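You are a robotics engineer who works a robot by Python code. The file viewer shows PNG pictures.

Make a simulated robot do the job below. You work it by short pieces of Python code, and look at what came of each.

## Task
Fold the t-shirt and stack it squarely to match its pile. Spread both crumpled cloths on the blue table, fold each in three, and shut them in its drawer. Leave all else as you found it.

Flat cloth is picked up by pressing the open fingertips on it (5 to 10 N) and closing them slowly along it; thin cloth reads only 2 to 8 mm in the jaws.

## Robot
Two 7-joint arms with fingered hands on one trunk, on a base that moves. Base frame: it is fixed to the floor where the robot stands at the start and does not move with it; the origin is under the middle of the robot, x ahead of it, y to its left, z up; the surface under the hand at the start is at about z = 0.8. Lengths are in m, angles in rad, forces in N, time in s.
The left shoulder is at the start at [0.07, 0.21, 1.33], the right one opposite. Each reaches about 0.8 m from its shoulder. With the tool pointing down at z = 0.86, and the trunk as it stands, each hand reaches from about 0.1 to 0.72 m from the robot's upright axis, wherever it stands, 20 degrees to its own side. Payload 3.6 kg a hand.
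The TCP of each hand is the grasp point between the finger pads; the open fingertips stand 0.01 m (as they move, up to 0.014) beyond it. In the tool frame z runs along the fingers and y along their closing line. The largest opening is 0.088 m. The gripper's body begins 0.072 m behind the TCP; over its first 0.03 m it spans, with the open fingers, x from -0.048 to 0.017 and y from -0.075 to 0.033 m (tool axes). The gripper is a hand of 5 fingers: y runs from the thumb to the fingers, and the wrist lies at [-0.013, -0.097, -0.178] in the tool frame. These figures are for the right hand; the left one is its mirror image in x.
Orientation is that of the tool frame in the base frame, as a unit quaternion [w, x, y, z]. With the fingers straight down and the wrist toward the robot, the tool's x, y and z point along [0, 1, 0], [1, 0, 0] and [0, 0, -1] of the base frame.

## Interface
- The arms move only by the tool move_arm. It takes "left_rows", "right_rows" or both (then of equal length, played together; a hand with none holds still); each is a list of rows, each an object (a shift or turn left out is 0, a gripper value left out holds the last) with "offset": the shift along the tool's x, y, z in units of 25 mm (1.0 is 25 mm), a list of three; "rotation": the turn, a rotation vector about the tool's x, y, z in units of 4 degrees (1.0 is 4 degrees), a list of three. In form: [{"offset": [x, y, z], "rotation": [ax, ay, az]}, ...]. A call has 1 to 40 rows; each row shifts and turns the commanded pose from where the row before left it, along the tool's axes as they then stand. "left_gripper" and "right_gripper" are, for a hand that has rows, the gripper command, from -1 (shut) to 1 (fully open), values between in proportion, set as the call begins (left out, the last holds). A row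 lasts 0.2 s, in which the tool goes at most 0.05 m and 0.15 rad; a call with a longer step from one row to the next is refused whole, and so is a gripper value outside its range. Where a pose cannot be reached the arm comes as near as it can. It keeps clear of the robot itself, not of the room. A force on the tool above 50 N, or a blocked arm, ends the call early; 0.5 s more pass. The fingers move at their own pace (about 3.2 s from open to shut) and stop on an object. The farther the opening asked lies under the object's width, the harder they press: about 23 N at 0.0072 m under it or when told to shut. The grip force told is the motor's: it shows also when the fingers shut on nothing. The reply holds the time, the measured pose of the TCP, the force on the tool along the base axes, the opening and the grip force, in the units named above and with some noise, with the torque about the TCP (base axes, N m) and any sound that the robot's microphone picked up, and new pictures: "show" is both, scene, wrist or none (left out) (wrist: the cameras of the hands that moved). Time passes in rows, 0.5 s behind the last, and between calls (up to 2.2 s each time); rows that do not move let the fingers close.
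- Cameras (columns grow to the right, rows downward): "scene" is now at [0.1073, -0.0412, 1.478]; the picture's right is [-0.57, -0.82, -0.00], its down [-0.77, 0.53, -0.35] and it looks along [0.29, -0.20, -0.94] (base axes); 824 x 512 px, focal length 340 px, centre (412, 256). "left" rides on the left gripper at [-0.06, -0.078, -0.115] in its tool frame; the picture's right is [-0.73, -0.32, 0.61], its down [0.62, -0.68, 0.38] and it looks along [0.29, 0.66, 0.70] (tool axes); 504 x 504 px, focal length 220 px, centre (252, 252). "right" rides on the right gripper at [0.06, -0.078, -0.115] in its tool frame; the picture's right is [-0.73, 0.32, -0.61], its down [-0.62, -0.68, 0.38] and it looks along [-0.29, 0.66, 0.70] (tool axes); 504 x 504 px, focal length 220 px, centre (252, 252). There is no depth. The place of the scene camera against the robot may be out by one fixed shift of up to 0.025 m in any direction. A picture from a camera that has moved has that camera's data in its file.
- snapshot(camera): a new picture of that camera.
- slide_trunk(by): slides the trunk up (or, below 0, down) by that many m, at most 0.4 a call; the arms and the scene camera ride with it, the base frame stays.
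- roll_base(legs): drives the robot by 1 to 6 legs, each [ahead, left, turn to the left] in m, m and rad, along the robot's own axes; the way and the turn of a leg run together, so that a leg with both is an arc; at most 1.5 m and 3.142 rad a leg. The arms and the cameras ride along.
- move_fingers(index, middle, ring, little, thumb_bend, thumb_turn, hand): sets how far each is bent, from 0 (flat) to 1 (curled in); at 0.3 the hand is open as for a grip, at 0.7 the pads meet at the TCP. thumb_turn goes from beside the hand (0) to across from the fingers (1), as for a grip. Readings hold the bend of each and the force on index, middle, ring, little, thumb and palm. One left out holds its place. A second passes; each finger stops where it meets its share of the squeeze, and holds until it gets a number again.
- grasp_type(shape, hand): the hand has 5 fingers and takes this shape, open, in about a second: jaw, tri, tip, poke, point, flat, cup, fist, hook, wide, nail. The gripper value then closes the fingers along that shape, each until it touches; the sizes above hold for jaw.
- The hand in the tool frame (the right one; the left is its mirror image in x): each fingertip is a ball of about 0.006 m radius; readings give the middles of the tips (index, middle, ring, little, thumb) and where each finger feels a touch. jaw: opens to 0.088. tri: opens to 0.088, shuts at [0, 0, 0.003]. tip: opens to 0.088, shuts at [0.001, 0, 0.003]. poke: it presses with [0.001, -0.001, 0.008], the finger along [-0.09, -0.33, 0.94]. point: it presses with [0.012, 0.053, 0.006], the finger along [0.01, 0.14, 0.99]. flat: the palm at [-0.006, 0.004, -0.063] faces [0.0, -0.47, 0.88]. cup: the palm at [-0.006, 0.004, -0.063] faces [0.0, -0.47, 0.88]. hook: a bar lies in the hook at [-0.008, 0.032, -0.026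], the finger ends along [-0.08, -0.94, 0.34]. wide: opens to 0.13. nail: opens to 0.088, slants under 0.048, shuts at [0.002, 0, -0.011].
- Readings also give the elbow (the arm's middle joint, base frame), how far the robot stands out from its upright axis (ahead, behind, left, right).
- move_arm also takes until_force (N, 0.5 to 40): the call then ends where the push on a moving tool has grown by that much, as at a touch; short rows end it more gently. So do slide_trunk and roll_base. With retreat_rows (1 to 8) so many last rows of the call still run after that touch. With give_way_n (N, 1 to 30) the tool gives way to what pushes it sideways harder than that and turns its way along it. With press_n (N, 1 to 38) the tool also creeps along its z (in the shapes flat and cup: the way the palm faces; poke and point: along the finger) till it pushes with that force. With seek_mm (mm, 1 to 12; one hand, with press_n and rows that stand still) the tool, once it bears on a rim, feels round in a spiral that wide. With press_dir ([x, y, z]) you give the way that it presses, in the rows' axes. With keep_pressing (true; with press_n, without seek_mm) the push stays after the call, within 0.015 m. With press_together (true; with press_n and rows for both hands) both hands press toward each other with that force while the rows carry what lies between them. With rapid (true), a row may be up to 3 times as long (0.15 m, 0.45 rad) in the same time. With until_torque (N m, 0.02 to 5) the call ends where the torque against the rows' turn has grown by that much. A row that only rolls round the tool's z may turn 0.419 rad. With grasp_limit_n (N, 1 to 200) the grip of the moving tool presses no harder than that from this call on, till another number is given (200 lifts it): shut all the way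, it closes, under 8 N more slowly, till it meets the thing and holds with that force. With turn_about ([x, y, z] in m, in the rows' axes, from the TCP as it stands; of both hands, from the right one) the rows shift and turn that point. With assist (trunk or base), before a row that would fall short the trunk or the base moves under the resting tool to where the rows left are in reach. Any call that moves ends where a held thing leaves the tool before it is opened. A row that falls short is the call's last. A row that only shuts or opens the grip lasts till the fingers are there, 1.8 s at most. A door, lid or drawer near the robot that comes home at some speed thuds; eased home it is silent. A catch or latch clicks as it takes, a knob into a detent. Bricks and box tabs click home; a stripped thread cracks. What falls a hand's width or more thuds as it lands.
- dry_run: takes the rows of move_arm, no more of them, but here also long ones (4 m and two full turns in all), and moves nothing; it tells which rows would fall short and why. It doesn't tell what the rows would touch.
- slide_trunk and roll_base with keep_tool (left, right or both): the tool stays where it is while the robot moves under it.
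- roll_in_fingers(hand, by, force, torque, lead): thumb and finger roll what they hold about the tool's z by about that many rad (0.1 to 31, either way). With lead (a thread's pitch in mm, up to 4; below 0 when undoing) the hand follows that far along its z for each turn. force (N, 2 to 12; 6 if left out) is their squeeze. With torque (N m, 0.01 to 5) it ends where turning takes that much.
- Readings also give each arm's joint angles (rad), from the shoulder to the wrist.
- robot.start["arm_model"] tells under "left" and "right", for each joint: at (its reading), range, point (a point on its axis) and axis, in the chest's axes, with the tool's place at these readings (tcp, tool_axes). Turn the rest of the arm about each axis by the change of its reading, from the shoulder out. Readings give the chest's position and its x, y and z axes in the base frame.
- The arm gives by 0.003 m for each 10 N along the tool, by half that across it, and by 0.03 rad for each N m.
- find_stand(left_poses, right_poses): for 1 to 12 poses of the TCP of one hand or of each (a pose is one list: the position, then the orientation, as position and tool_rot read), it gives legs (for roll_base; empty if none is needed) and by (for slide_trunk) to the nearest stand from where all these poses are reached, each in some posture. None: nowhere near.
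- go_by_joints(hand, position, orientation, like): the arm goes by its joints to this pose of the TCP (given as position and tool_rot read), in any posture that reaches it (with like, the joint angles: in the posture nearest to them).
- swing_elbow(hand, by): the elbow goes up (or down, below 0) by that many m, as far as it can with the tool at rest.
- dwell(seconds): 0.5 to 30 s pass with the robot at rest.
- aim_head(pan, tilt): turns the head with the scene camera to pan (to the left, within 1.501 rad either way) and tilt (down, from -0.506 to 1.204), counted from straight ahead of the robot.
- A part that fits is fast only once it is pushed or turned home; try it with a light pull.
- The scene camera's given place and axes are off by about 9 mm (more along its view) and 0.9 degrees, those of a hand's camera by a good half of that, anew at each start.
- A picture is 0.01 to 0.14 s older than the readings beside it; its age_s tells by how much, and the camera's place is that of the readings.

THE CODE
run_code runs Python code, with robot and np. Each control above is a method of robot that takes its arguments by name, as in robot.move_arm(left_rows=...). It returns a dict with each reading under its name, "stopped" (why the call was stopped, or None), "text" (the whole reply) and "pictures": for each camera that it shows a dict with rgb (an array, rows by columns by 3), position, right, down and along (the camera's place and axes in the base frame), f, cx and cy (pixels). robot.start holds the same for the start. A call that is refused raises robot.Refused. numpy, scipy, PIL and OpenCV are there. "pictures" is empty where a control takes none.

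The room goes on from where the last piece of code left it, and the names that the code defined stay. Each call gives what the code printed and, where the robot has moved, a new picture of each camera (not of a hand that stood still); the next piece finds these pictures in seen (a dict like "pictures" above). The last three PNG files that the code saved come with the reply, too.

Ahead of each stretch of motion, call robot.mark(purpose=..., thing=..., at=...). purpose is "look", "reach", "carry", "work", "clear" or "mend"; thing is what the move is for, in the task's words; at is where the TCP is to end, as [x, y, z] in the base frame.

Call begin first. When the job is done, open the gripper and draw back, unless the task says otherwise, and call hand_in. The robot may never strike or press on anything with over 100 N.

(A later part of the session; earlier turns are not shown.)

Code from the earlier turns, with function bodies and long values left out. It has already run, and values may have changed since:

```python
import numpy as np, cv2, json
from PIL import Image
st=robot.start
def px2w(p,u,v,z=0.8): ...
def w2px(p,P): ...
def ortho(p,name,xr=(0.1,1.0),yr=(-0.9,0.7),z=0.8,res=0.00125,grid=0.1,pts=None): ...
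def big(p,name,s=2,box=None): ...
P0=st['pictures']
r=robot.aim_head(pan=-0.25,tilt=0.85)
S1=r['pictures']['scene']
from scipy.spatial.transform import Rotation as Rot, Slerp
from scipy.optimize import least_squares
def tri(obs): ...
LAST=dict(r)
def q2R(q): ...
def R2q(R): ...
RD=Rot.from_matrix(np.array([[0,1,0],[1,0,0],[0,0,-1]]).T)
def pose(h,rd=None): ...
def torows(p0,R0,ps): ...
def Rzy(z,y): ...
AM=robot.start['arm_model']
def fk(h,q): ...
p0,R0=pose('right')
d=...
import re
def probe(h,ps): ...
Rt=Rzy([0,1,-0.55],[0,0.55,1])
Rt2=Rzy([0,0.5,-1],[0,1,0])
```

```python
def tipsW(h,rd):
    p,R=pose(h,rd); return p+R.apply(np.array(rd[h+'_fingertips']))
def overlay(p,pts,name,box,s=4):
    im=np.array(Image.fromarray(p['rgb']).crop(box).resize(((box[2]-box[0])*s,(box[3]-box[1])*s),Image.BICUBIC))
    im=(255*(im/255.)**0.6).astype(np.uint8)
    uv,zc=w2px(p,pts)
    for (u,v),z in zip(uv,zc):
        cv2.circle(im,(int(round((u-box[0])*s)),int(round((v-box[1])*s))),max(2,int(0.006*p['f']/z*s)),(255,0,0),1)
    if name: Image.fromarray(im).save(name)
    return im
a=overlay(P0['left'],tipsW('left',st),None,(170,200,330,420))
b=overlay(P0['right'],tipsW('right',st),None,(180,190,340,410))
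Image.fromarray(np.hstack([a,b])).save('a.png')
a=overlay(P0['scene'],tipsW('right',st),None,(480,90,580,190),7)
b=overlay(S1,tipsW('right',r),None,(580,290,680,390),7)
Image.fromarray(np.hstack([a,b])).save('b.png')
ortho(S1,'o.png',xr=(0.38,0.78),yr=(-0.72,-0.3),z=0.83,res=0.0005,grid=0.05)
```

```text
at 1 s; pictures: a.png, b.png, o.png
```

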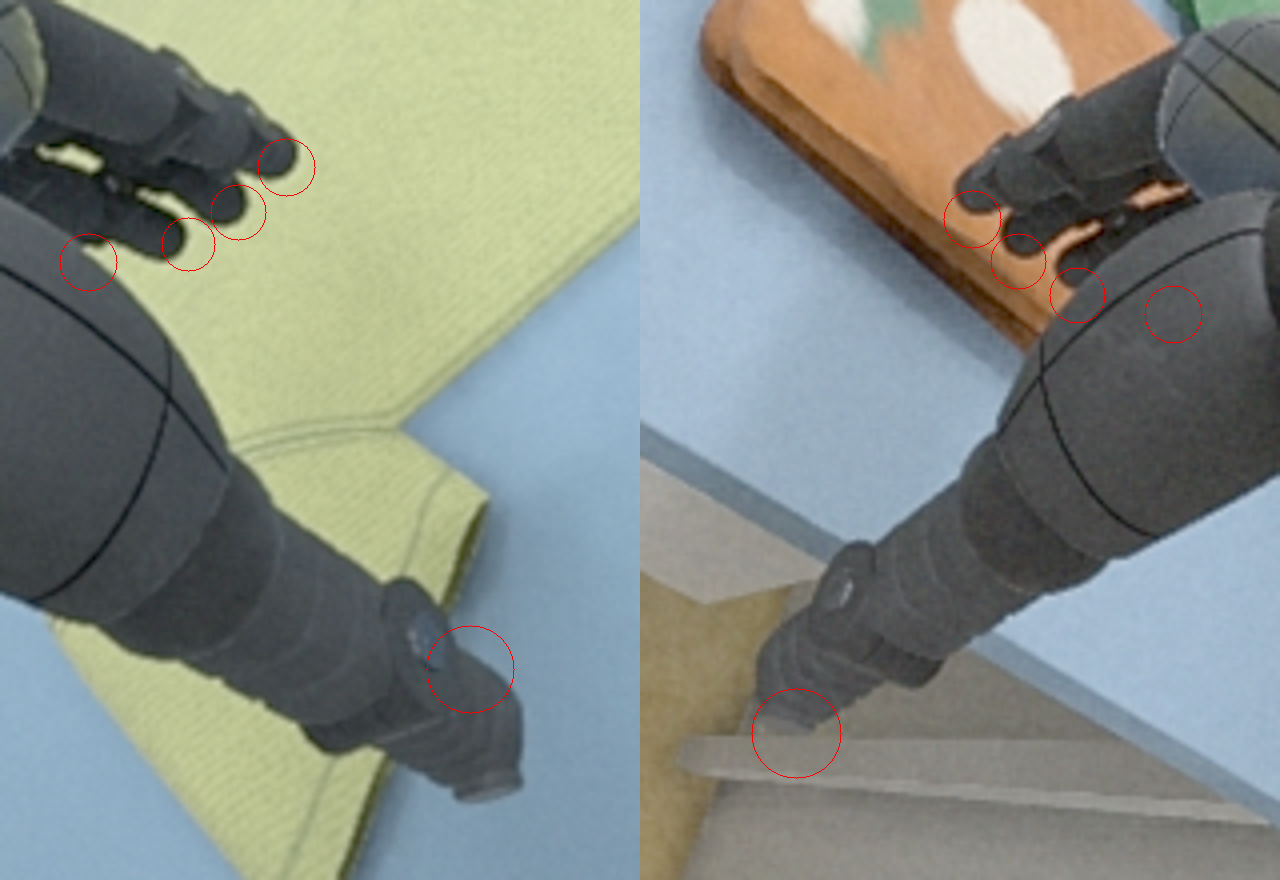

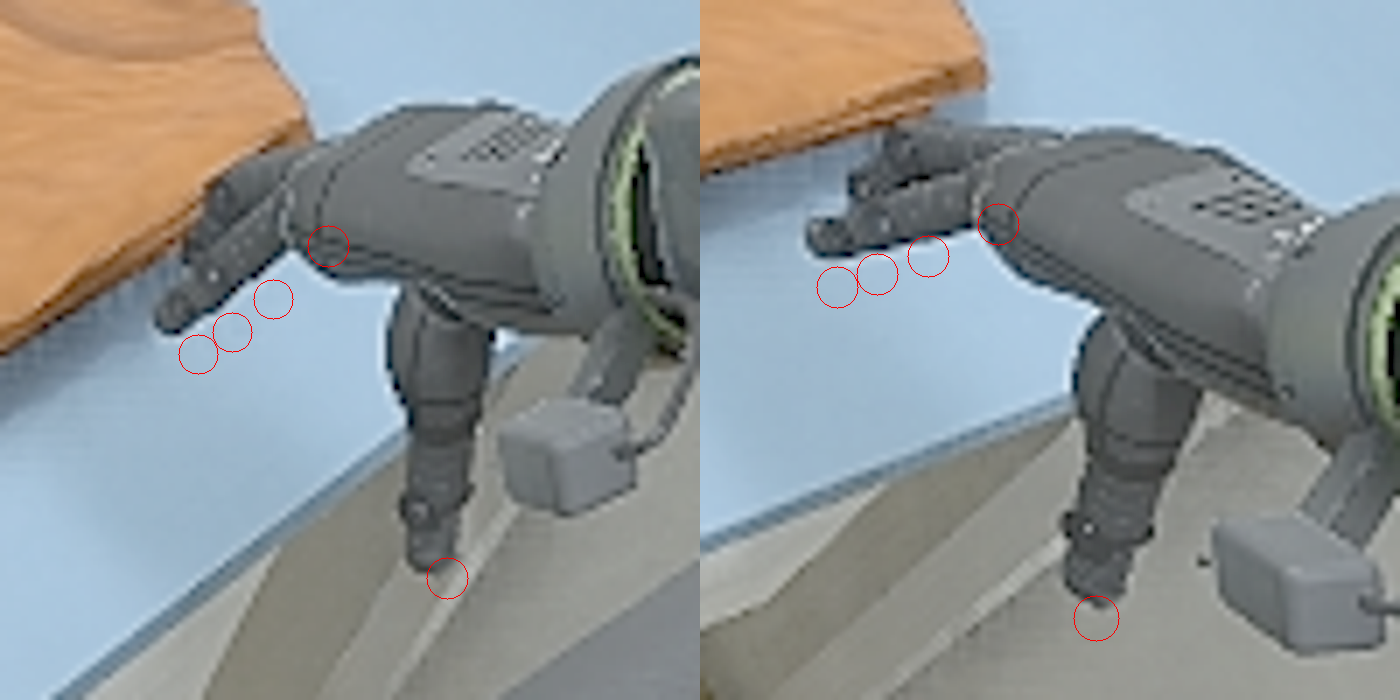

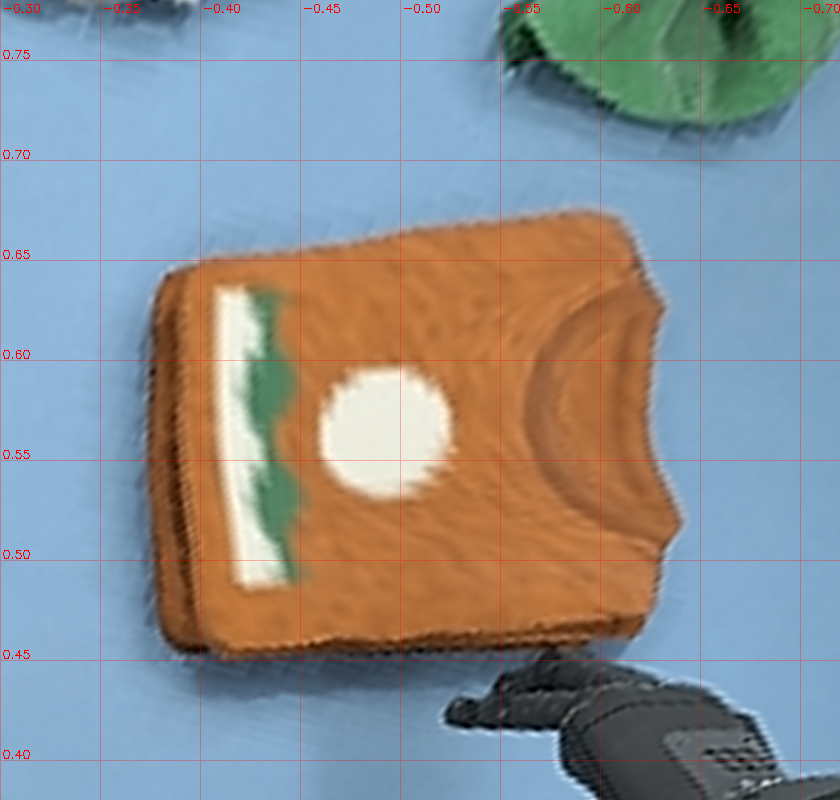

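```python
def montage(items,name,w=14,s=7,cols=6):
    tiles=[]
    for lab,p,u,v in items:
        M=np.array([[1/s,0,u-w-0.5+0.5/s],[0,1/s,v-w-0.5+0.5/s]])
        t=cv2.warpAffine(np.ascontiguousarray(p['rgb']),M,(2*w*s,2*w*s),flags=cv2.INTER_CUBIC|cv2.WARP_INVERSE_MAP)
        t=(255*(t/255.)**0.75).astype(np.uint8)
        c=w*s
        for k in range(-10,11,5):
            cv2.circle(t,(c+k*s,c),1,(255,0,0),-1);cv2.circle(t,(c,c+k*s),1,(255,0,0),-1)
        cv2.circle(t,(c,c),3,(255,0,0),1)
        cv2.putText(t,lab,(2,12),cv2.FONT_HERSHEY_SIMPLEX,0.42,(255,0,255),1)
        t[-1]=0;t[:,-1]=0
        tiles.append(t)
    while len(tiles)%cols: tiles.append(np.zeros_like(tiles[0]))
    Image.fromarray(np.vstack([np.hstack(tiles[i:i+cols]) for i in range(0,len(tiles),cols)])).save(name)
IM={'S0':P0['scene'],'S1':S1,'R0':P0['right'],'L0':P0['left']}
OBS=[('hemN','S0',392,178),('hemN','S1',472,327.5),('hemN','R0',124,118),('hemN','L0',503,104),
('hemF','S0',304,82),('hemF','S1',418,223.5),('hemF','R0',224,65),('hemF','L0',296,71),
('slFlow','S0',197,128),('slFlow','S1',320,236),('slFlow','L0',203,170),
('slFtip','S0',145,132),('slFtip','S1',283,230),
('greyT','S0',312,85),('greyT','S1',423.5,228),('greyT','R0',224,71),('greyT','L0',307,68),
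('sun','S0',457.5,105.5),('sun','S1',552,280),('sun','R0',273,203),
('tNR','S1',727,308),('tNR','R0',389,418),('tFL','S0',33,168),('tFL','S1',192,234),('tNL','S0',172,433),('tFR','S1',555,154),
('hR','S0',455,227),('hR','S1',523,399),('hR','R0',69,262),('hL','S0',411,262),('hL','S1',466,422),
('slNtip','L0',249,436),('slNtip','S1',309,434),('prN','S0',454,140),('prN','S1',543,311),('prN','R0',221,192)]
montage([(a+' '+b,IM[b],u,v) for a,b,u,v in OBS],'a.png')
```

```text
at 1 s; pictures: a.png
```

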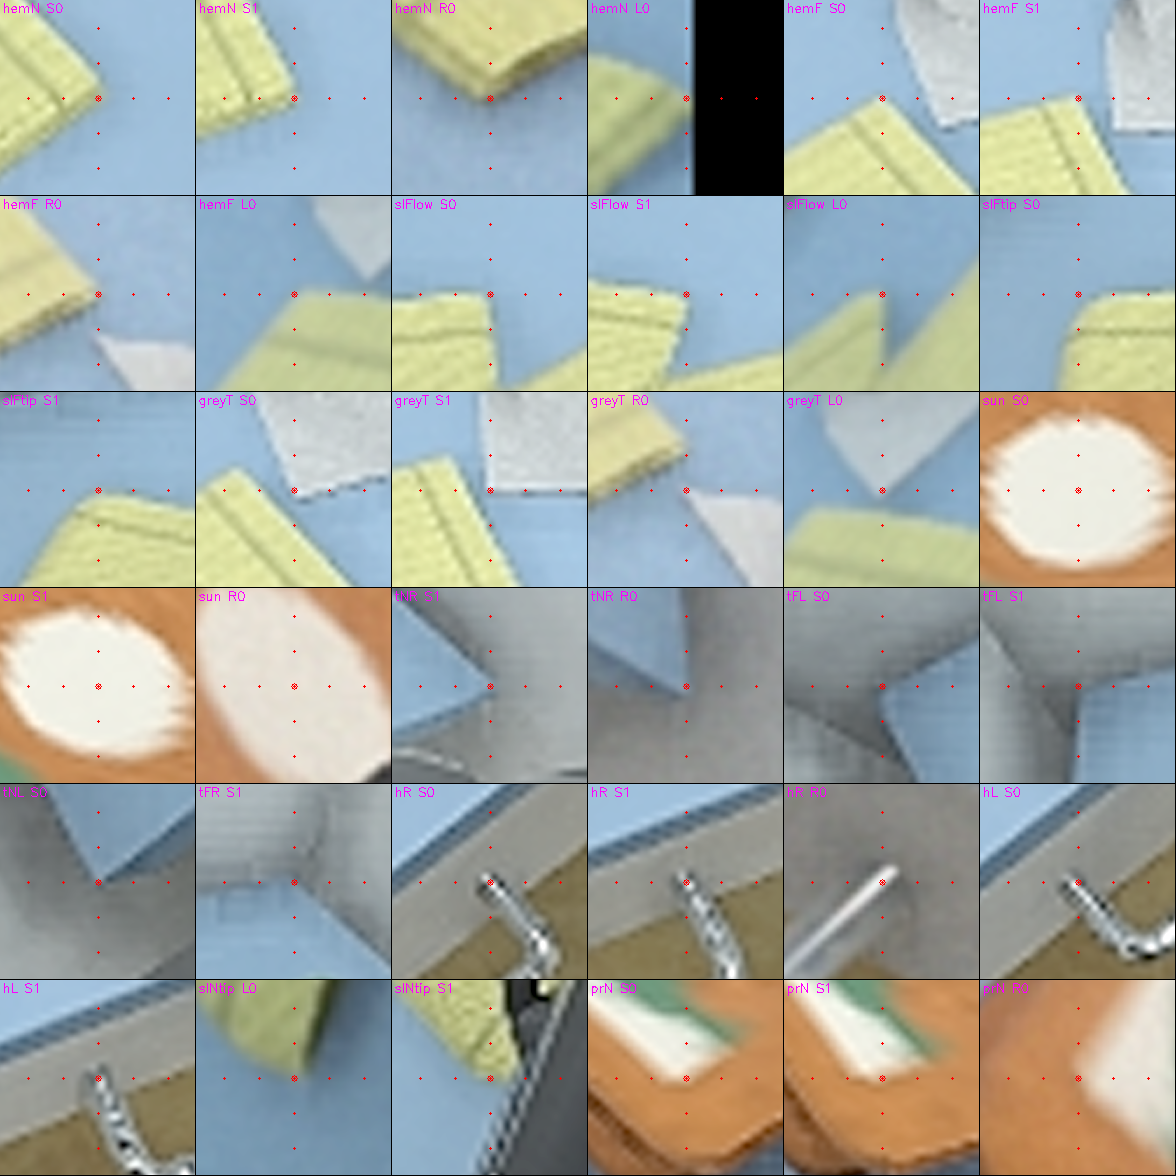

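```python
OBS=[('hemN','S0',392.5,177.5),('hemN','S1',472,327.5),('hemN','R0',123.5,118),('hemN','L0',503.5,104),
('hemF','S0',304,81.7),('hemF','S1',417.7,223),('hemF','R0',224,65),('hemF','L0',297,70.3),
('slFlow','S0',196.7,128),('slFlow','S1',320,236.2),('slFlow','L0',203,169.5),
('greyT','S0',312.3,85.7),('greyT','S1',423.3,228.2),('greyT','R0',223.7,70.7),('greyT','L0',306.5,68.7),
('sun','S0',457.5,105.5),('sun','S1',552,279.6),('sun','R0',271.5,203.5),
('tNR','S1',727,308),('tNR','R0',389,417.5),('tFL','S0',33,169),('tFL','S1',192,234.5),
('hR','S0',454.3,226.3),('hR','S1',522.3,398),('hR','R0',70,261),('hL','S0',409.7,261.3),('hL','S1',465.7,421.5),
('slNtip','L0',249.5,435.5),('slNtip','S1',309.5,434),('prN','S0',452.5,140),('prN','S1',541,311),('prN','R0',221,192)]
tl,tr,tr1=tipsW('left',st),tipsW('right',st),tipsW('right',r)
KN=[('L0',tl[0],238.75,238),('L0',tl[1],226.25,250.75),('L0',tl[2],210.75,259.25),('L0',tl[4],291.75,391.25),
('R0',tr[0],265,237.5),('R0',tr[1],276.25,248),('R0',tr[2],290,256.25),('R0',tr[4],218,364.25),
('S0',tr[0],504.6,135),('S0',tr[4],541.7,168.6),('S1',tr1[0],598.3,323.6),('S1',tr1[4],636.4,373.1)]
CAL={'S':np.zeros(9),'L':np.zeros(6),'R':np.zeros(6)}
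def corr(p,k,c=None,head=0.0):
    c=CAL[k] if c is None else c
    B=np.array([p['right'],p['down'],p['along']]).T
    q=dict(p);q['position']=np.array(p['position'])+B@c[:3]
    if k=='S': q['position']=q['position']+Rot.from_euler('z',head).apply(c[6:9])
    B2=B@Rot.from_rotvec(c[3:6]).as_matrix()
    q['right'],q['down'],q['along']=B2.T
    return q
def bundle(OBS,KN,ZP):
    names=sorted({o[0] for o in OBS})
    X0=[]
    for n in names:
        o=[x for x in OBS if x[0]==n][0]; X0+=list(px2w(IM[o[1]],o[2],o[3],0.8))
    def res(x):
        C={'S':x[:9],'L':x[9:15],'R':x[15:21]};X=x[21:].reshape(-1,3)
        cams={k:corr(p,k[0],C[k[0]],p.get('head',0)) for k,p in IM.items()}
        e=[]
        for n,k,u,v in OBS: e+=list((w2px(cams[k],X[names.index(n)])[0]-[u,v])/0.7)
        for k,P,u,v in KN: e+=list((w2px(cams[k],P)[0]-[u,v])/(1.0 if k[0]=='S' else 2.5))
        e+=list(x[:3]/[0.005,0.005,0.009])+list(x[3:6]/0.011)+list(x[6:9]/0.01)
        for o in (9,15): e+=list(x[o:o+3]/[0.004,0.004,0.008])+list(x[o+3:o+6]/0.008)
        for n,(z,s) in ZP.items(): e.append((X[names.index(n),2]-z)/s)
        return np.array(e)
    s=least_squares(res,np.r_[np.zeros(21),X0],loss='soft_l1')
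    x=s.x;CAL.update({'S':x[:9],'L':x[9:15],'R':x[15:21]})
    print({k:v.round(4) for k,v in CAL.items()});print('rms',np.sqrt((res(x)**2).mean()),np.abs(res(x)).max())
    return {n:x[21+3*i:24+3*i].round(4) for i,n in enumerate(names)}
F=bundle(OBS,KN,{'tFL':(0.8,0.01),'tNR':(0.8,0.01),'hL':(0.72,0.02)})
for k,v in F.items():print(k,v)
```

```text
{'S': array([-0.0003, -0.0004,  0.0032, -0.0052,  0.007 ,  0.0136,  0.0019,
       -0.0052, -0.0106]), 'L': array([ 0.0012,  0.0012,  0.0214, -0.0007, -0.0001,  0.0005]), 'R': array([-0.0004,  0.0058,  0.0005, -0.0009,  0.0007, -0.0054])}
rms 0.5614574316797653 2.672660093491032
greyT [ 0.8343 -0.2484  0.7972]
hL [ 0.3239 -0.1932  0.7213]
hR [ 0.3392 -0.336   0.7103]
hemF [ 0.8559 -0.2381  0.7992]
hemN [ 0.493  -0.2645  0.7974]
prN [ 0.4697 -0.4146  0.8382]
slFlow [0.8824 0.0462 0.7954]
slNtip [0.3648 0.1128 0.7945]
sun [ 0.5456 -0.4885  0.8303]
tFL [0.9841 0.3993 0.7999]
tNR [ 0.3771 -0.8638  0.8031]
at 1 s; pictures: none, as the robot has not moved
```

```python
ZT=0.796
def cam(p,k,rd=None):
    rd=rd or LAST
    return corr(p,k,head=rd['robot x, y, heading'][2])
c0=corr(P0['scene'],'S');c1=corr(S1,'S');cl=corr(P0['left'],'L');cr=corr(P0['right'],'R')
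tNL=px2w(c0,172.5,432.5,ZT);tFL=px2w(c1,192,234.5,ZT);tFR=px2w(c1,555,154,ZT);tNR=px2w(c1,727,308,ZT)
print(tNL,tFL,tFR,tNR)
for a,b in [(tNR,tNL),(tFR,tFL)]: d=b-a;print(np.degrees(np.arctan2(-d[0],d[1])),np.linalg.norm(d))
for a,b in [(tNR,tFR),(tNL,tFL)]: d=b-a;print(np.degrees(np.arctan2(d[1],d[0])),np.linalg.norm(d))
TH=np.radians(4.7);RT=Rot.from_euler('z',TH)
def W(p): return RT.apply(np.array(p,float))
def T(p): return RT.inv().apply(np.array(p,float))
print('corners T',T(tNL),T(tFL),T(tFR),T(tNR))
def top(p,name,ur=(0.25,1.05),vr=(-0.95,0.4),z=None,res=0.001,grid=0.05,pts=None,lines=None,gam=1.0):
    z=ZT if z is None else z
    xs=np.arange(ur[1],ur[0],-res); ys=np.arange(vr[1],vr[0],-res)
    X,Y=np.meshgrid(xs,ys,indexing='ij')
    Pw=np.stack([X,Y,np.full_like(X,z)],-1)@RT.as_matrix().T
    uv,zc=w2px(p,Pw);uv=uv-0.5
    uv[zc<0.01]=-100
    im=cv2.remap(np.ascontiguousarray(p['rgb']),uv[...,0].astype(np.float32),uv[...,1].astype(np.float32),cv2.INTER_CUBIC)
    if gam!=1: im=(255*(im/255.)**gam).astype(np.uint8)
    raw=im.copy()
    f=lambda q:(int(round((vr[1]-q[1])/res)),int(round((ur[1]-q[0])/res)))
    if grid:
        ov=im.copy()
        gx=np.arange(np.ceil(ur[0]/grid)*grid,ur[1],grid);gy=np.arange(np.ceil(vr[0]/grid)*grid,vr[1],grid)
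        for x in gx: cv2.line(ov,f((x,vr[1])),f((x,vr[0])),(255,0,0),1)
        for y in gy: cv2.line(ov,f((ur[0],y)),f((ur[1],y)),(255,0,0),1)
        im=cv2.addWeighted(im,0.8,ov,0.2,0)
        for x in gx: cv2.putText(im,'%.2f'%x,(2,f((x,0))[1]-2),cv2.FONT_HERSHEY_SIMPLEX,0.4,(255,0,0),1)
        for y in gy: cv2.putText(im,'%.2f'%y,(f((0,y))[0]+2,12),cv2.FONT_HERSHEY_SIMPLEX,0.38,(255,0,0),1)
    for q in (pts if pts is not None else []): cv2.circle(im,f(q),3,(255,0,255),-1)
    for L in (lines or []):
        for a,b in zip(L[:-1],L[1:]): cv2.line(im,f(a),f(b),(255,0,255),1)
    if name: Image.fromarray(im).save(name)
    return im
top(c1,'a.png',z=0.798)
top(cl,'b.png',ur=(0.25,1.05),vr=(-0.5,0.4),z=0.798)
a=top(c0,None,ur=(0.35,0.68),vr=(-0.72,-0.37),z=0.83,res=0.0005);b=top(cr,None,ur=(0.35,0.68),vr=(-0.72,-0.37),z=0.83,res=0.0005)
Image.fromarray(np.hstack([a,b])).save('c.png')
```

```text
[0.28350286 0.34650317 0.796     ] [0.98833513 0.40318642 0.796     ] [ 1.07542543 -0.82283812  0.796     ] [ 0.37966131 -0.87206744  0.796     ]
4.511909244014974 1.2223586931525485
4.063164073979106 1.2291138632787373
4.047261700524303 0.6975035719599877
4.59788350648428 0.7071078526802963
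corners T [0.31094151 0.32210821 0.796     ] [1.01804823 0.32084795 0.796     ] [ 1.00438706 -0.90818999  0.796     ] [ 0.30692875 -0.9002439   0.796     ]
at 1 s; pictures: a.png, b.png, c.png
```

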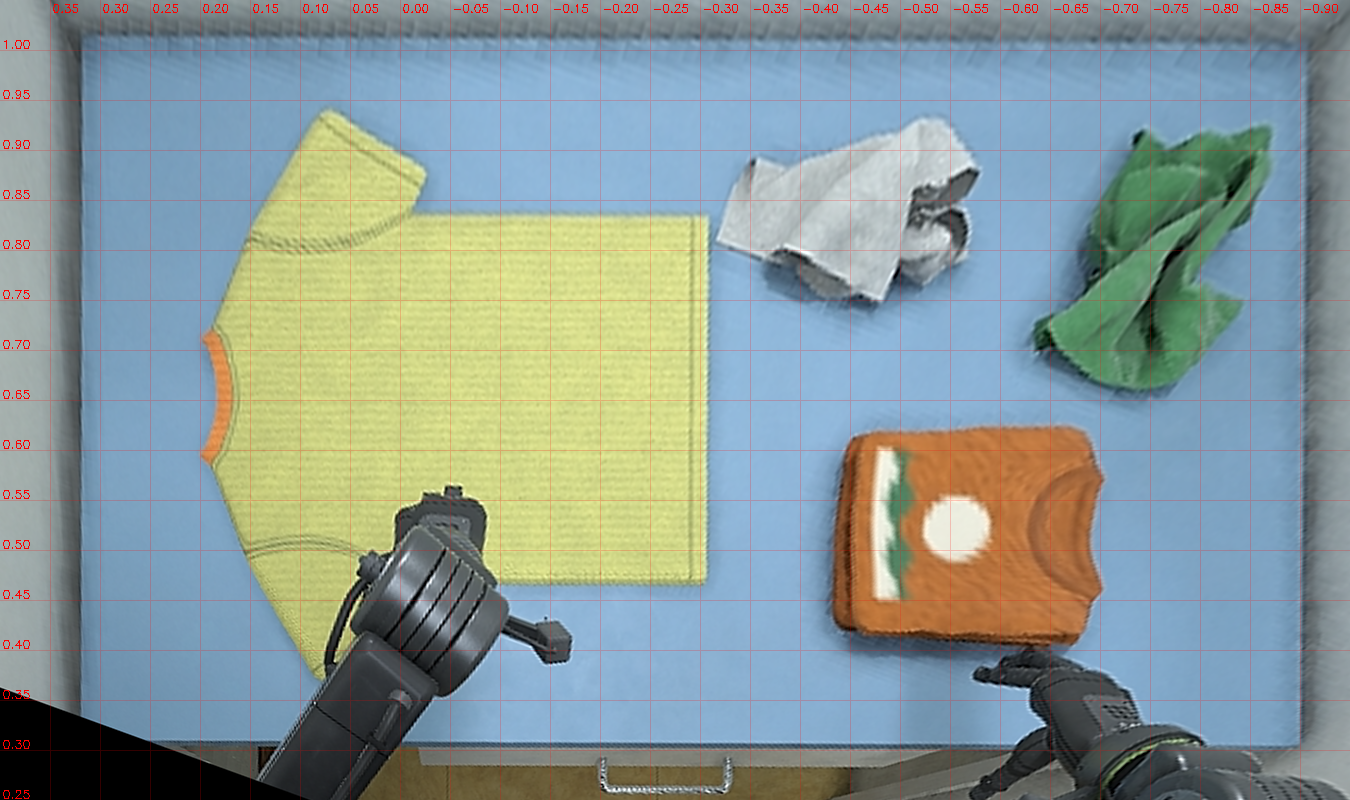

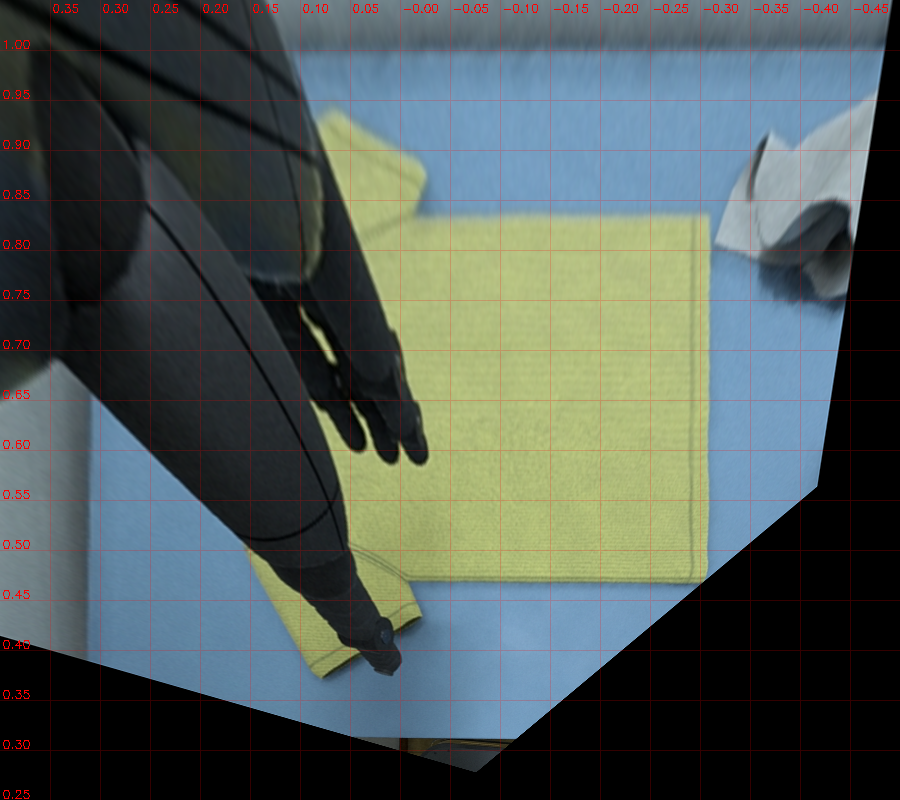

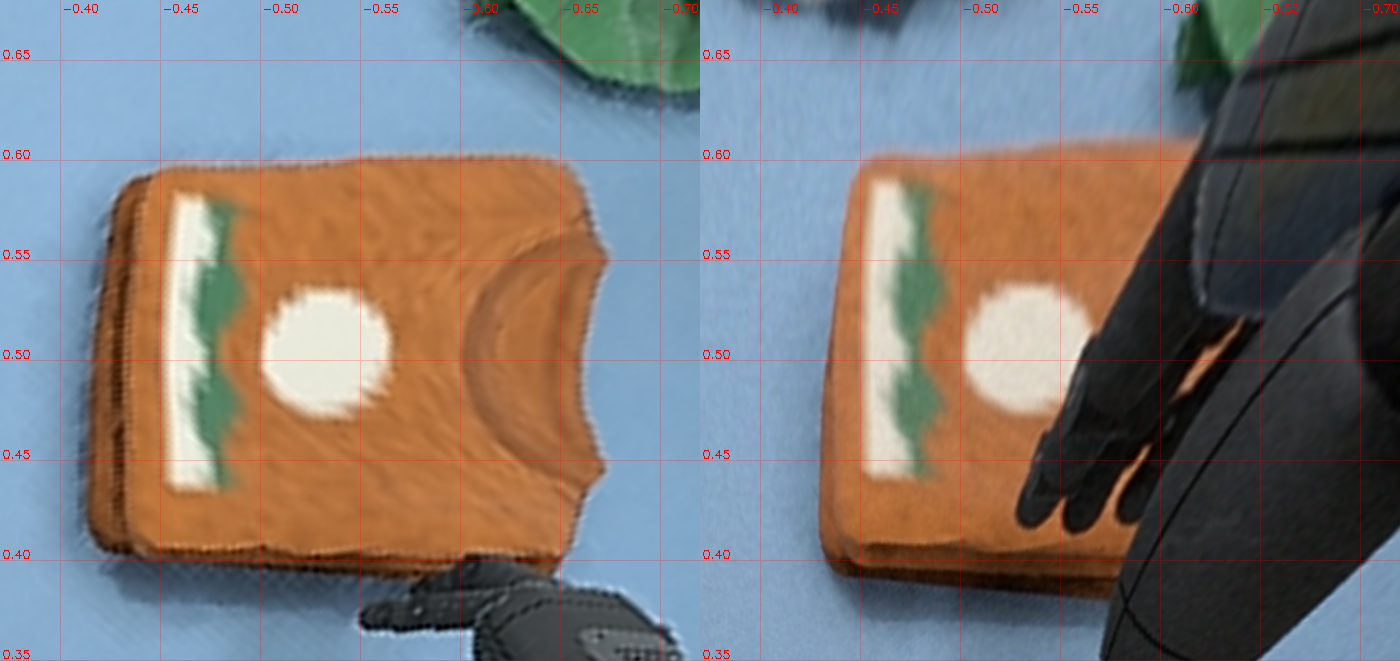

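```python
def ori(yaw=0,tilt=0,side=0):
    # in table axes; yaw: tool y from +u toward +v; tilt>0: fingertips point along tool y (away from wrist); side>0: tips lean to the left of that
    return Rot.from_euler('z',yaw,degrees=True)*Rot.from_euler('x',side,degrees=True)*Rot.from_euler('y',-tilt,degrees=True)*RD
def ik(h,pT,RTo,stand,q0=None,wq=0.02):
    # stand=(u,v,headingT,chest z)
    Rb=Rot.from_euler('z',stand[2]);p=Rb.inv().apply(np.array(pT)-[stand[0],stand[1],stand[3]]);R=Rb.inv()*RTo
    rg=np.array(AM[h]['range']);lo,hi=rg[:,0]+0.04,rg[:,1]-0.04
    qn=np.array([0.0,0.5,0,1.4,0,-0.5,0]) if q0 is None else np.array(q0)
    def res(q):
        a,b,_=fk(h,q);return np.r_[(a-p)*10,(R.inv()*b).as_rotvec()*2,wq*(q-qn)]
    s=least_squares(res,np.clip(qn,lo+1e-3,hi-1e-3),bounds=(lo,hi))
    a,b,pts=fk(h,s.x)
    return s.x.round(2),round(float(np.linalg.norm(a-p)),3),round(float((R.inv()*b).magnitude()),2),(Rb.apply(pts[3])+[stand[0],stand[1],stand[3]]).round(2)
for stand in [(0.14,-0.22,0,1.33),(0.18,-0.22,0,1.33),(0.18,-0.22,0,1.27),(0.22,-0.22,0,1.27)]:
    print(stand)
    for h,p,o in [('left',(0.41,0.06,0.81),ori()),('left',(0.67,0.06,0.83),ori(0,-30)),('left',(0.67,0.06,0.83),ori(0,-45)),('right',(0.494,-0.285,0.81),ori()),('right',(0.59,-0.285,0.825),ori(0,-45)),('right',(0.59,-0.285,0.825),ori(0,-60))]:
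        print('  ',h,p,ik(h,p,o,stand))
```

```text
(0.14, -0.22, 0, 1.33)
   left (0.41, 0.06, 0.81) (array([-0.72,  0.34,  0.04,  2.03,  0.18, -0.66,  0.19]), 0.0, 0.0, array([0.04, 0.1 , 1.09]))
   left (0.67, 0.06, 0.83) (array([ 0.54,  0.2 , -0.07,  0.95,  0.21, -1.36, -0.06]), 0.0, 0.0, array([0.39, 0.05, 1.09]))
   left (0.67, 0.06, 0.83) (array([ 0.94,  0.13,  0.  ,  0.2 ,  0.06, -1.27, -0.13]), 0.003, 0.02, array([0.47, 0.03, 1.17]))
   right (0.494, -0.285, 0.81) (array([-0.4 , -0.18, -0.27,  1.82, -0.44, -0.85,  0.29]), 0.0, 0.0, array([ 0.12, -0.37,  1.04]))
   right (0.59, -0.285, 0.825) (array([ 0.79,  0.22, -1.23,  1.  ,  0.96, -1.37,  0.73]), 0.0, 0.0, array([ 0.43, -0.47,  1.12]))
   right (0.59, -0.285, 0.825) (array([ 0.97, -0.12, -1.57,  0.21,  1.51, -1.37,  0.33]), 0.001, 0.01, array([ 0.46, -0.36,  1.16]))
(0.18, -0.22, 0, 1.33)
   left (0.41, 0.06, 0.81) (array([-0.85,  0.32,  0.07,  2.06,  0.16, -0.57,  0.18]), 0.0, 0.0, array([0.05, 0.09, 1.12]))
   left (0.67, 0.06, 0.83) (array([ 0.41,  0.42, -0.38,  1.21,  0.49, -1.37,  0.17]), 0.0, 0.0, array([0.39, 0.11, 1.08]))
   left (0.67, 0.06, 0.83) (array([ 0.76,  0.46, -0.92,  0.8 ,  0.94, -1.37,  0.21]), 0.0, 0.0, array([0.46, 0.11, 1.14]))
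   right (0.494, -0.285, 0.81) (array([-0.53, -0.19, -0.28,  1.9 , -0.47, -0.79,  0.28]), 0.0, 0.0, array([ 0.12, -0.36,  1.06]))
   right (0.59, -0.285, 0.825) (array([ 0.76,  0.33, -1.32,  1.23,  0.97, -1.37,  0.88]), 0.0, 0.0, array([ 0.46, -0.5 ,  1.12]))
   right (0.59, -0.285, 0.825) (array([ 0.94,  0.17, -1.59,  0.82,  1.44, -1.37,  0.66]), 0.0, 0.0, array([ 0.5 , -0.45,  1.15]))
(0.18, -0.22, 0, 1.27)
   left (0.41, 0.06, 0.81) (array([-0.93,  0.34,  0.14,  2.29,  0.21, -0.72,  0.18]), 0.0, 0.0, array([0.03, 0.1 , 1.07]))
   left (0.67, 0.06, 0.83) (array([ 0.59,  0.7 , -0.78,  1.4 ,  0.83, -1.37,  0.45]), 0.0, 0.0, array([0.4 , 0.17, 1.08]))
   left (0.67, 0.06, 0.83) (array([ 0.96,  0.66, -1.3 ,  1.08,  1.26, -1.37,  0.4 ]), 0.0, 0.0, array([0.47, 0.16, 1.13]))
   right (0.494, -0.285, 0.81) (array([-0.55, -0.14, -0.37,  2.11, -0.47, -1.01,  0.29]), 0.0, 0.0, array([ 0.12, -0.38,  1.  ]))
   right (0.59, -0.285, 0.825) (array([ 0.98,  0.43, -1.53,  1.44,  1.18, -1.37,  1.04]), 0.0, 0.0, array([ 0.49, -0.53,  1.11]))
   right (0.59, -0.285, 0.825) (array([ 1.12,  0.29, -1.75,  1.11,  1.61, -1.37,  0.82]), 0.0, 0.0, array([ 0.52, -0.49,  1.13]))
(0.22, -0.22, 0, 1.27)
   left (0.41, 0.06, 0.81) (array([-1.08,  0.31,  0.16,  2.31,  0.2 , -0.61,  0.17]), 0.0, 0.0, array([0.05, 0.09, 1.11]))
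   left (0.67, 0.06, 0.83) (array([ 0.48,  0.8 , -0.77,  1.59,  0.84, -1.37,  0.54]), 0.0, 0.0, array([0.41, 0.2 , 1.08]))
   left (0.67, 0.06, 0.83) (array([ 0.89,  0.78, -1.29,  1.32,  1.23, -1.37,  0.52]), 0.0, 0.0, array([0.48, 0.19, 1.13]))
   right (0.494, -0.285, 0.81) (array([-0.69, -0.14, -0.39,  2.18, -0.52, -0.93,  0.29]), 0.0, 0.0, array([ 0.12, -0.37,  1.02]))
   right (0.59, -0.285, 0.825) (array([ 0.95,  0.49, -1.56,  1.61,  1.14, -1.37,  1.16]), 0.0, 0.0, array([ 0.52, -0.55,  1.11]))
   right (0.59, -0.285, 0.825) (array([ 1.07,  0.38, -1.71,  1.33,  1.52, -1.37,  0.96]), 0.0, 0.0, array([ 0.55, -0.52,  1.12]))
at 1 s; pictures: none, as the robot has not moved
```

```python
def upd(r):
    global LAST
    LAST=dict(r); return r
def brief(r=None):
    r=r or LAST
    out='t=%.1f stopped=%s'%(r['time'],r['stopped'])
    for h in ['left','right']:
        p,R=pose(h,r);Rt=RT.inv()*R
        out+='\n %s T=%s z=%s y=%s F=%s gap=%.4f gf=%s ff=%s elbowT=%s q=%s'%(h,T(p).round(4),Rt.apply([0,0,1]).round(2),Rt.apply([0,1,0]).round(2),r[h+'_force'],r[h+'_finger_gap'],r[h+'_gripper_force'],r[h+'_finger forces'],T(r[h+'_elbow']).round(2),r[h+'_joint angles'])
    out+='\n chestT=%s head=%.3f odo=%s'%(T(r['chest position']).round(3),heading(r)-TH,r['robot x, y, heading'])
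    known=('time','left_','right_','trunk travel','robot x','stands out','chest','head pan')
    ex=[l for l in r['text'].split('\n') if not l.startswith(known)]
    if ex: out+='\n EXTRA: '+' | '.join(ex)
    print(out)
def heading(r=None):
    r=r or LAST; a=r['chest axes'][0]; return float(np.arctan2(a[1],a[0]))
def cam(p,k,rd=None): return corr(p,k,head=heading(rd))
def goto(u,v,hd=0.0,**kw):
    x,y,_=LAST['robot x, y, heading'];h0=heading();tgt=W([u,v,0]);dh=TH+hd-h0
    d=Rot.from_euler('z',-(h0+dh/2)).apply([tgt[0]-x,tgt[1]-y,0])
    k=1 if abs(dh)<1e-6 else (dh/2)/np.sin(dh/2)
    return upd(robot.roll_base(legs=[[float(d[0]*k),float(d[1]*k),float(dh)]],**kw))
def mark(purpose,thing,pT): robot.mark(purpose=purpose,thing=thing,at=[float(x) for x in W(pT).round(3)])
def snap(c='scene'):
    s=robot.snapshot(camera=c)
    if 'left_position' in s: upd(s)
    return cam(s['pictures'][c],{'scene':'S','left':'L','right':'R'}[c])
mark('reach','t-shirt',[0.41,0.06,0.81])
r=goto(0.18,-0.22);brief()
r=upd(robot.aim_head(pan=0.1,tilt=1.0))
S2=r['pictures']['scene'];c2=cam(S2,'S');R2=r
top(c2,'a.png',z=0.798)
```

```text
t=4.0 stopped=None
 left T=[ 0.595  -0.2387  0.9243] z=[ 0.  0. -1.] y=[1. 0. 0.] F=[-0.5, 0.2, -0.7] gap=0.0877 gf=0.0 ff=[0.0, 0.0, 0.0, 0.0, 0.1, 0.0] elbowT=[ 0.27 -0.06  1.02] q=[-0.016, -0.093, -0.67, 1.892, -0.463, -1.405, 0.6]
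 right T=[ 0.513  -0.6848  0.9169] z=[ 0.  0. -1.] y=[1. 0. 0.] F=[-0.6, -0.2, 0.2] gap=0.0877 gf=0.0 ff=[0.0, 0.0, 0.0, 0.1, 0.0, 0.0] elbowT=[ 0.14 -0.67  1.18] q=[-0.815, 0.86, 0.466, 1.929, 0.96, -0.689, -0.016]
 chestT=[ 0.185 -0.222  1.329] head=0.005 odo=[0.2015, -0.2078, 0.086]
at 5 s; pictures: scene, right, left, a.png
```

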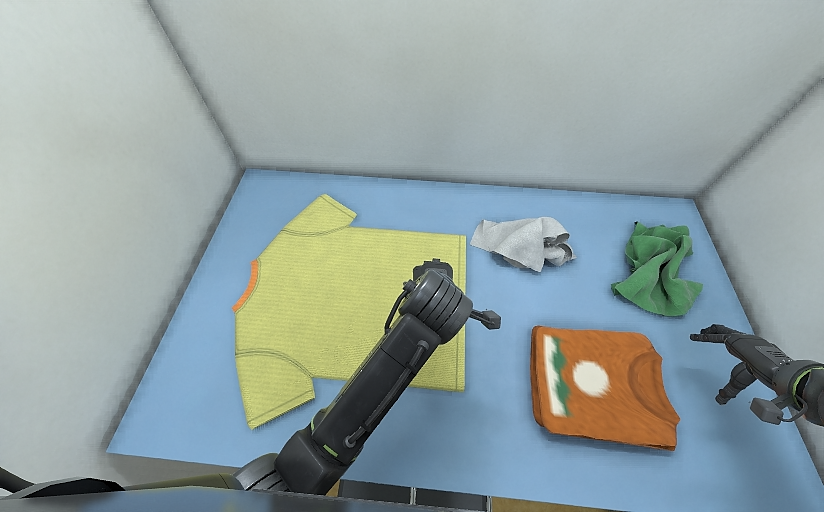

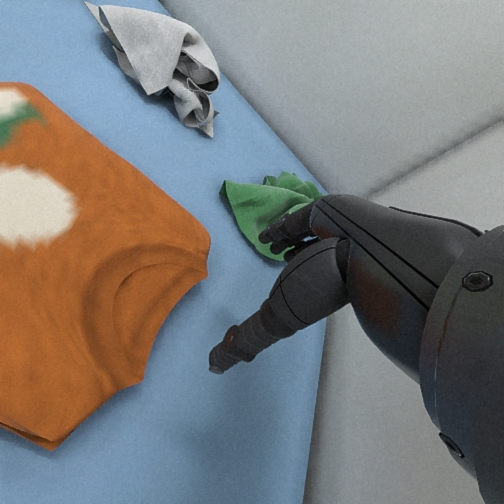

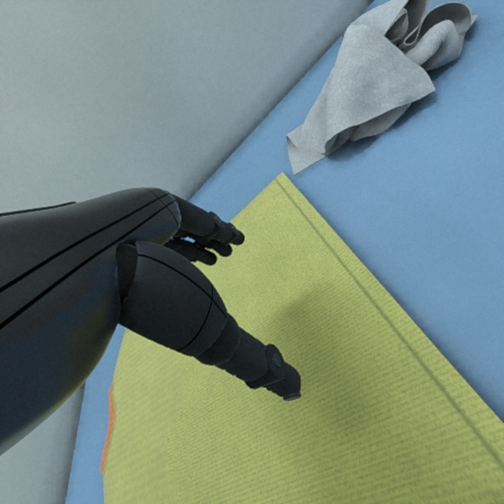

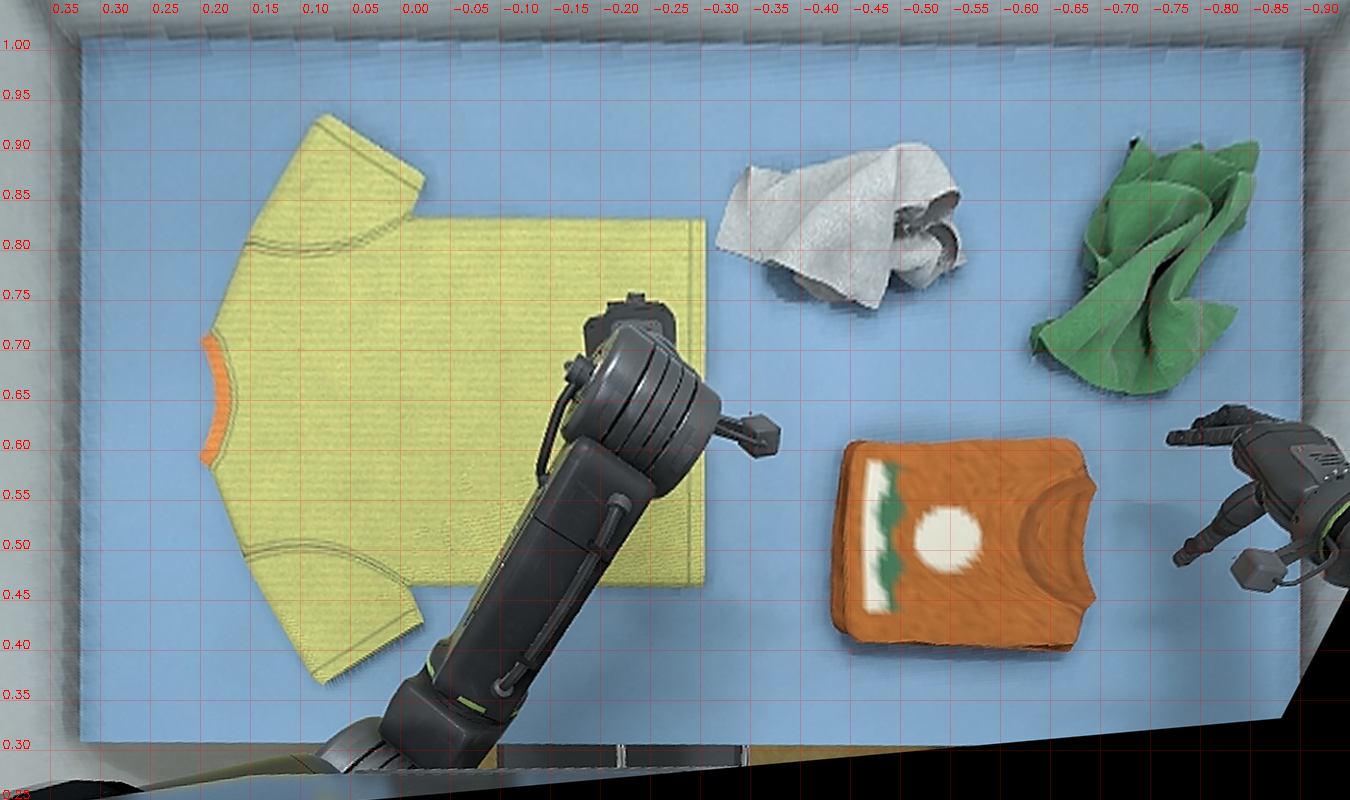

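```python
from scipy.interpolate import CubicSpline, PchipInterpolator
def poseT(h):
    p,R=pose(h);return T(p),RT.inv()*R
def curve(h,wps,knots=None,start=None):
    p0,R0=start or poseT(h)
    P=[p0];Rs=[R0]
    for w in wps:
        P.append(np.array(w[0],float));Rs.append(Rs[-1] if w[1] is None else w[1])
    P=np.array(P)
    if knots is None:
        d=[max(1e-4,np.linalg.norm(P[i+1]-P[i]),0.3*(Rs[i].inv()*Rs[i+1]).magnitude()) for i in range(len(P)-1)]
        k=np.r_[0,np.cumsum(d)];k/=k[-1]
    else: k=np.r_[0,knots]
    f=PchipInterpolator(k,P) if len(P)>2 else (lambda s:P[0]+(P[1]-P[0])*s)
    sl=Slerp(k,Rot.concatenate(Rs))
    return lambda s:(np.array(f(s)),sl(min(1,max(0,s))))
def ease(n,a=0.25):
    t=(np.arange(n)+0.5)/n;v=np.minimum(1,np.minimum(t,1-t)/a*0.85+0.15) if a>0 else np.ones(n)
    s=np.cumsum(v);return s/s[-1]
def plan(step=0.035,rstep=0.12,nmin=2,a=0.25,knots=None,**hs):
    fs={h:(w if callable(w) else curve(h,w,knots)) for h,w in hs.items() if w is not None}
    for n in range(nmin,400):
        ss=ease(n,a);rows={};ok=True
        for h,f in fs.items():
            p0,R0=poseT(h);rw=torows(p0,R0,[f(s) for s in ss]);rows[h+'_rows']=rw
            if max(np.linalg.norm(x['offset']) for x in rw)*0.025>step or max(np.linalg.norm(x['rotation']) for x in rw)*np.radians(4)>rstep: ok=False;break
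        if ok: return rows
def dry(rows):
    n=len(next(iter(rows.values())))
    d=robot.dry_run(**{k:v[:40] for k,v in rows.items()});t=[l for l in d['text'].split('\n') if 'fingertips at' not in l]
    print('dry n=%d:'%n,' | '.join(t));return 'every row is in reach' in d['text'] and 'short' not in d['text']
def gv(gap): return float(np.clip(gap/0.088*2-1,-1,1))
def run(rows,check=True,**kw):
    if check and not dry(rows): raise RuntimeError('not in reach')
    n=len(next(iter(rows.values())))
    for i in range(0,n,40):
        r=upd(robot.move_arm(**{k:v[i:i+40] for k,v in rows.items()},**kw))
        if r['stopped']: break
    brief(r);return r
def still(hs,n,**kw):
    r=upd(robot.move_arm(**{h+'_rows':[{'offset':[0,0,0]}]*n for h in hs},**kw));brief(r);return r
rows=plan(left=[((0.42,0.04,0.875),ori()),((0.405,0.062,0.824),ori())],right=[((0.495,-0.33,0.885),ori()),((0.491,-0.283,0.824),ori())],step=0.04)
mark('reach','t-shirt near sleeve and hem corner',[0.405,0.062,0.812])
r=run(rows,left_gripper=gv(0.044),right_gripper=gv(0.044))
print(r['left_fingertips'],r['right_fingertips'])
```

```text
dry n=16: every row is in reach
t=9.8 stopped=None
 left T=[0.4042 0.0622 0.8243] z=[ 0. -0. -1.] y=[1. 0. 0.] F=[0.1, 0.1, -0.4] gap=0.0439 gf=0.0 ff=[0.0, 0.0, 0.0, 0.0, 0.0, 0.0] elbowT=[0.07 0.16 1.15] q=[-0.909, 0.595, -0.068, 2.126, -0.108, -0.567, 0.688]
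 right T=[ 0.4894 -0.2823  0.8242] z=[-0. -0. -1.] y=[ 1.  0. -0.] F=[-0.5, 0.0, 0.4] gap=0.0432 gf=0.1 ff=[0.0, 0.0, 0.1, 0.1, 0.1, 0.0] elbowT=[ 0.17 -0.48  1.04] q=[-0.363, 0.227, -0.656, 1.969, -0.504, -1.068, 0.813]
 chestT=[ 0.185 -0.219  1.329] head=0.005 odo=[0.2015, -0.2078, 0.086]
 EXTRA: left joints allow a turn about the tool's z of: [0.873, -0.873] | right joints allow a turn about the tool's z of: [0.524, -5.236]
[[-0.0045, 0.0274, 0.0033], [0.0092, 0.0275, 0.0034], [0.023, 0.0295, -0.0009], [0.0353, 0.0303, -0.0103], [-0.0006, -0.0291, 0.0021]] [[0.0055, 0.0272, 0.0034], [-0.0095, 0.0282, 0.0028], [-0.0232, 0.0298, -0.0005], [-0.0349, 0.0303, -0.0098], [-0.0004, -0.0275, 0.002]]
at 10 s; pictures: scene, right, left
```

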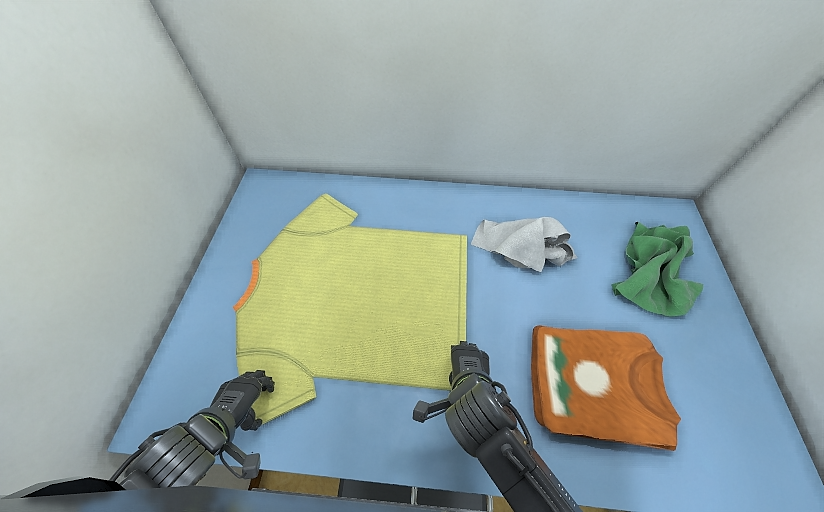

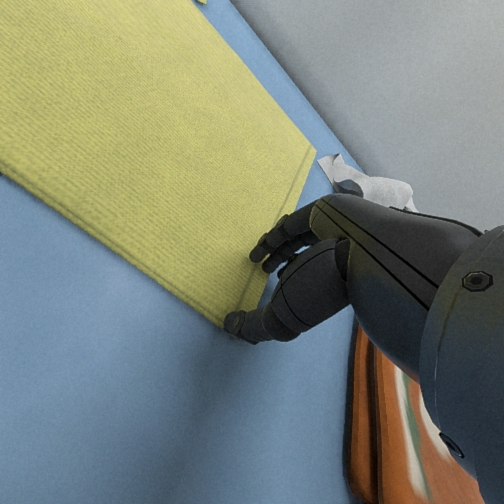

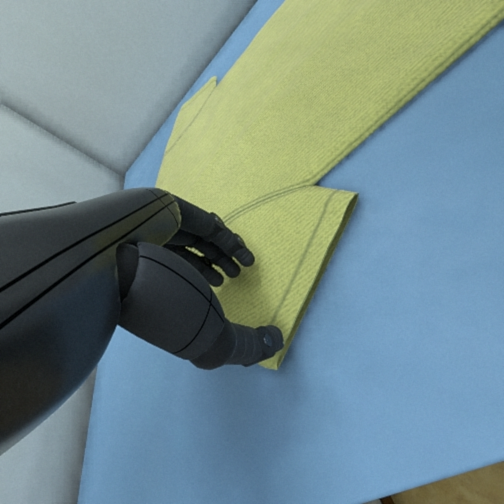

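```python
def tipsT(h): return T(tipsW(h,LAST))
def handtop(name,z=0.799,w=0.09,hs=('left','right'),pics=None):
    ims=[]
    for h in hs:
        p,_=poseT(h);c=cam((pics or seen)[h],h[0].upper())
        ims.append(top(c,None,ur=(p[0]-w,p[0]+w),vr=(p[1]-w,p[1]+w),z=z,res=w/300,grid=0.02,pts=tipsT(h)))
    Image.fromarray(np.hstack([i[:599,:599] for i in ims])).save(name)
handtop('a.png')
```

```text
at 10 s; pictures: a.png
```

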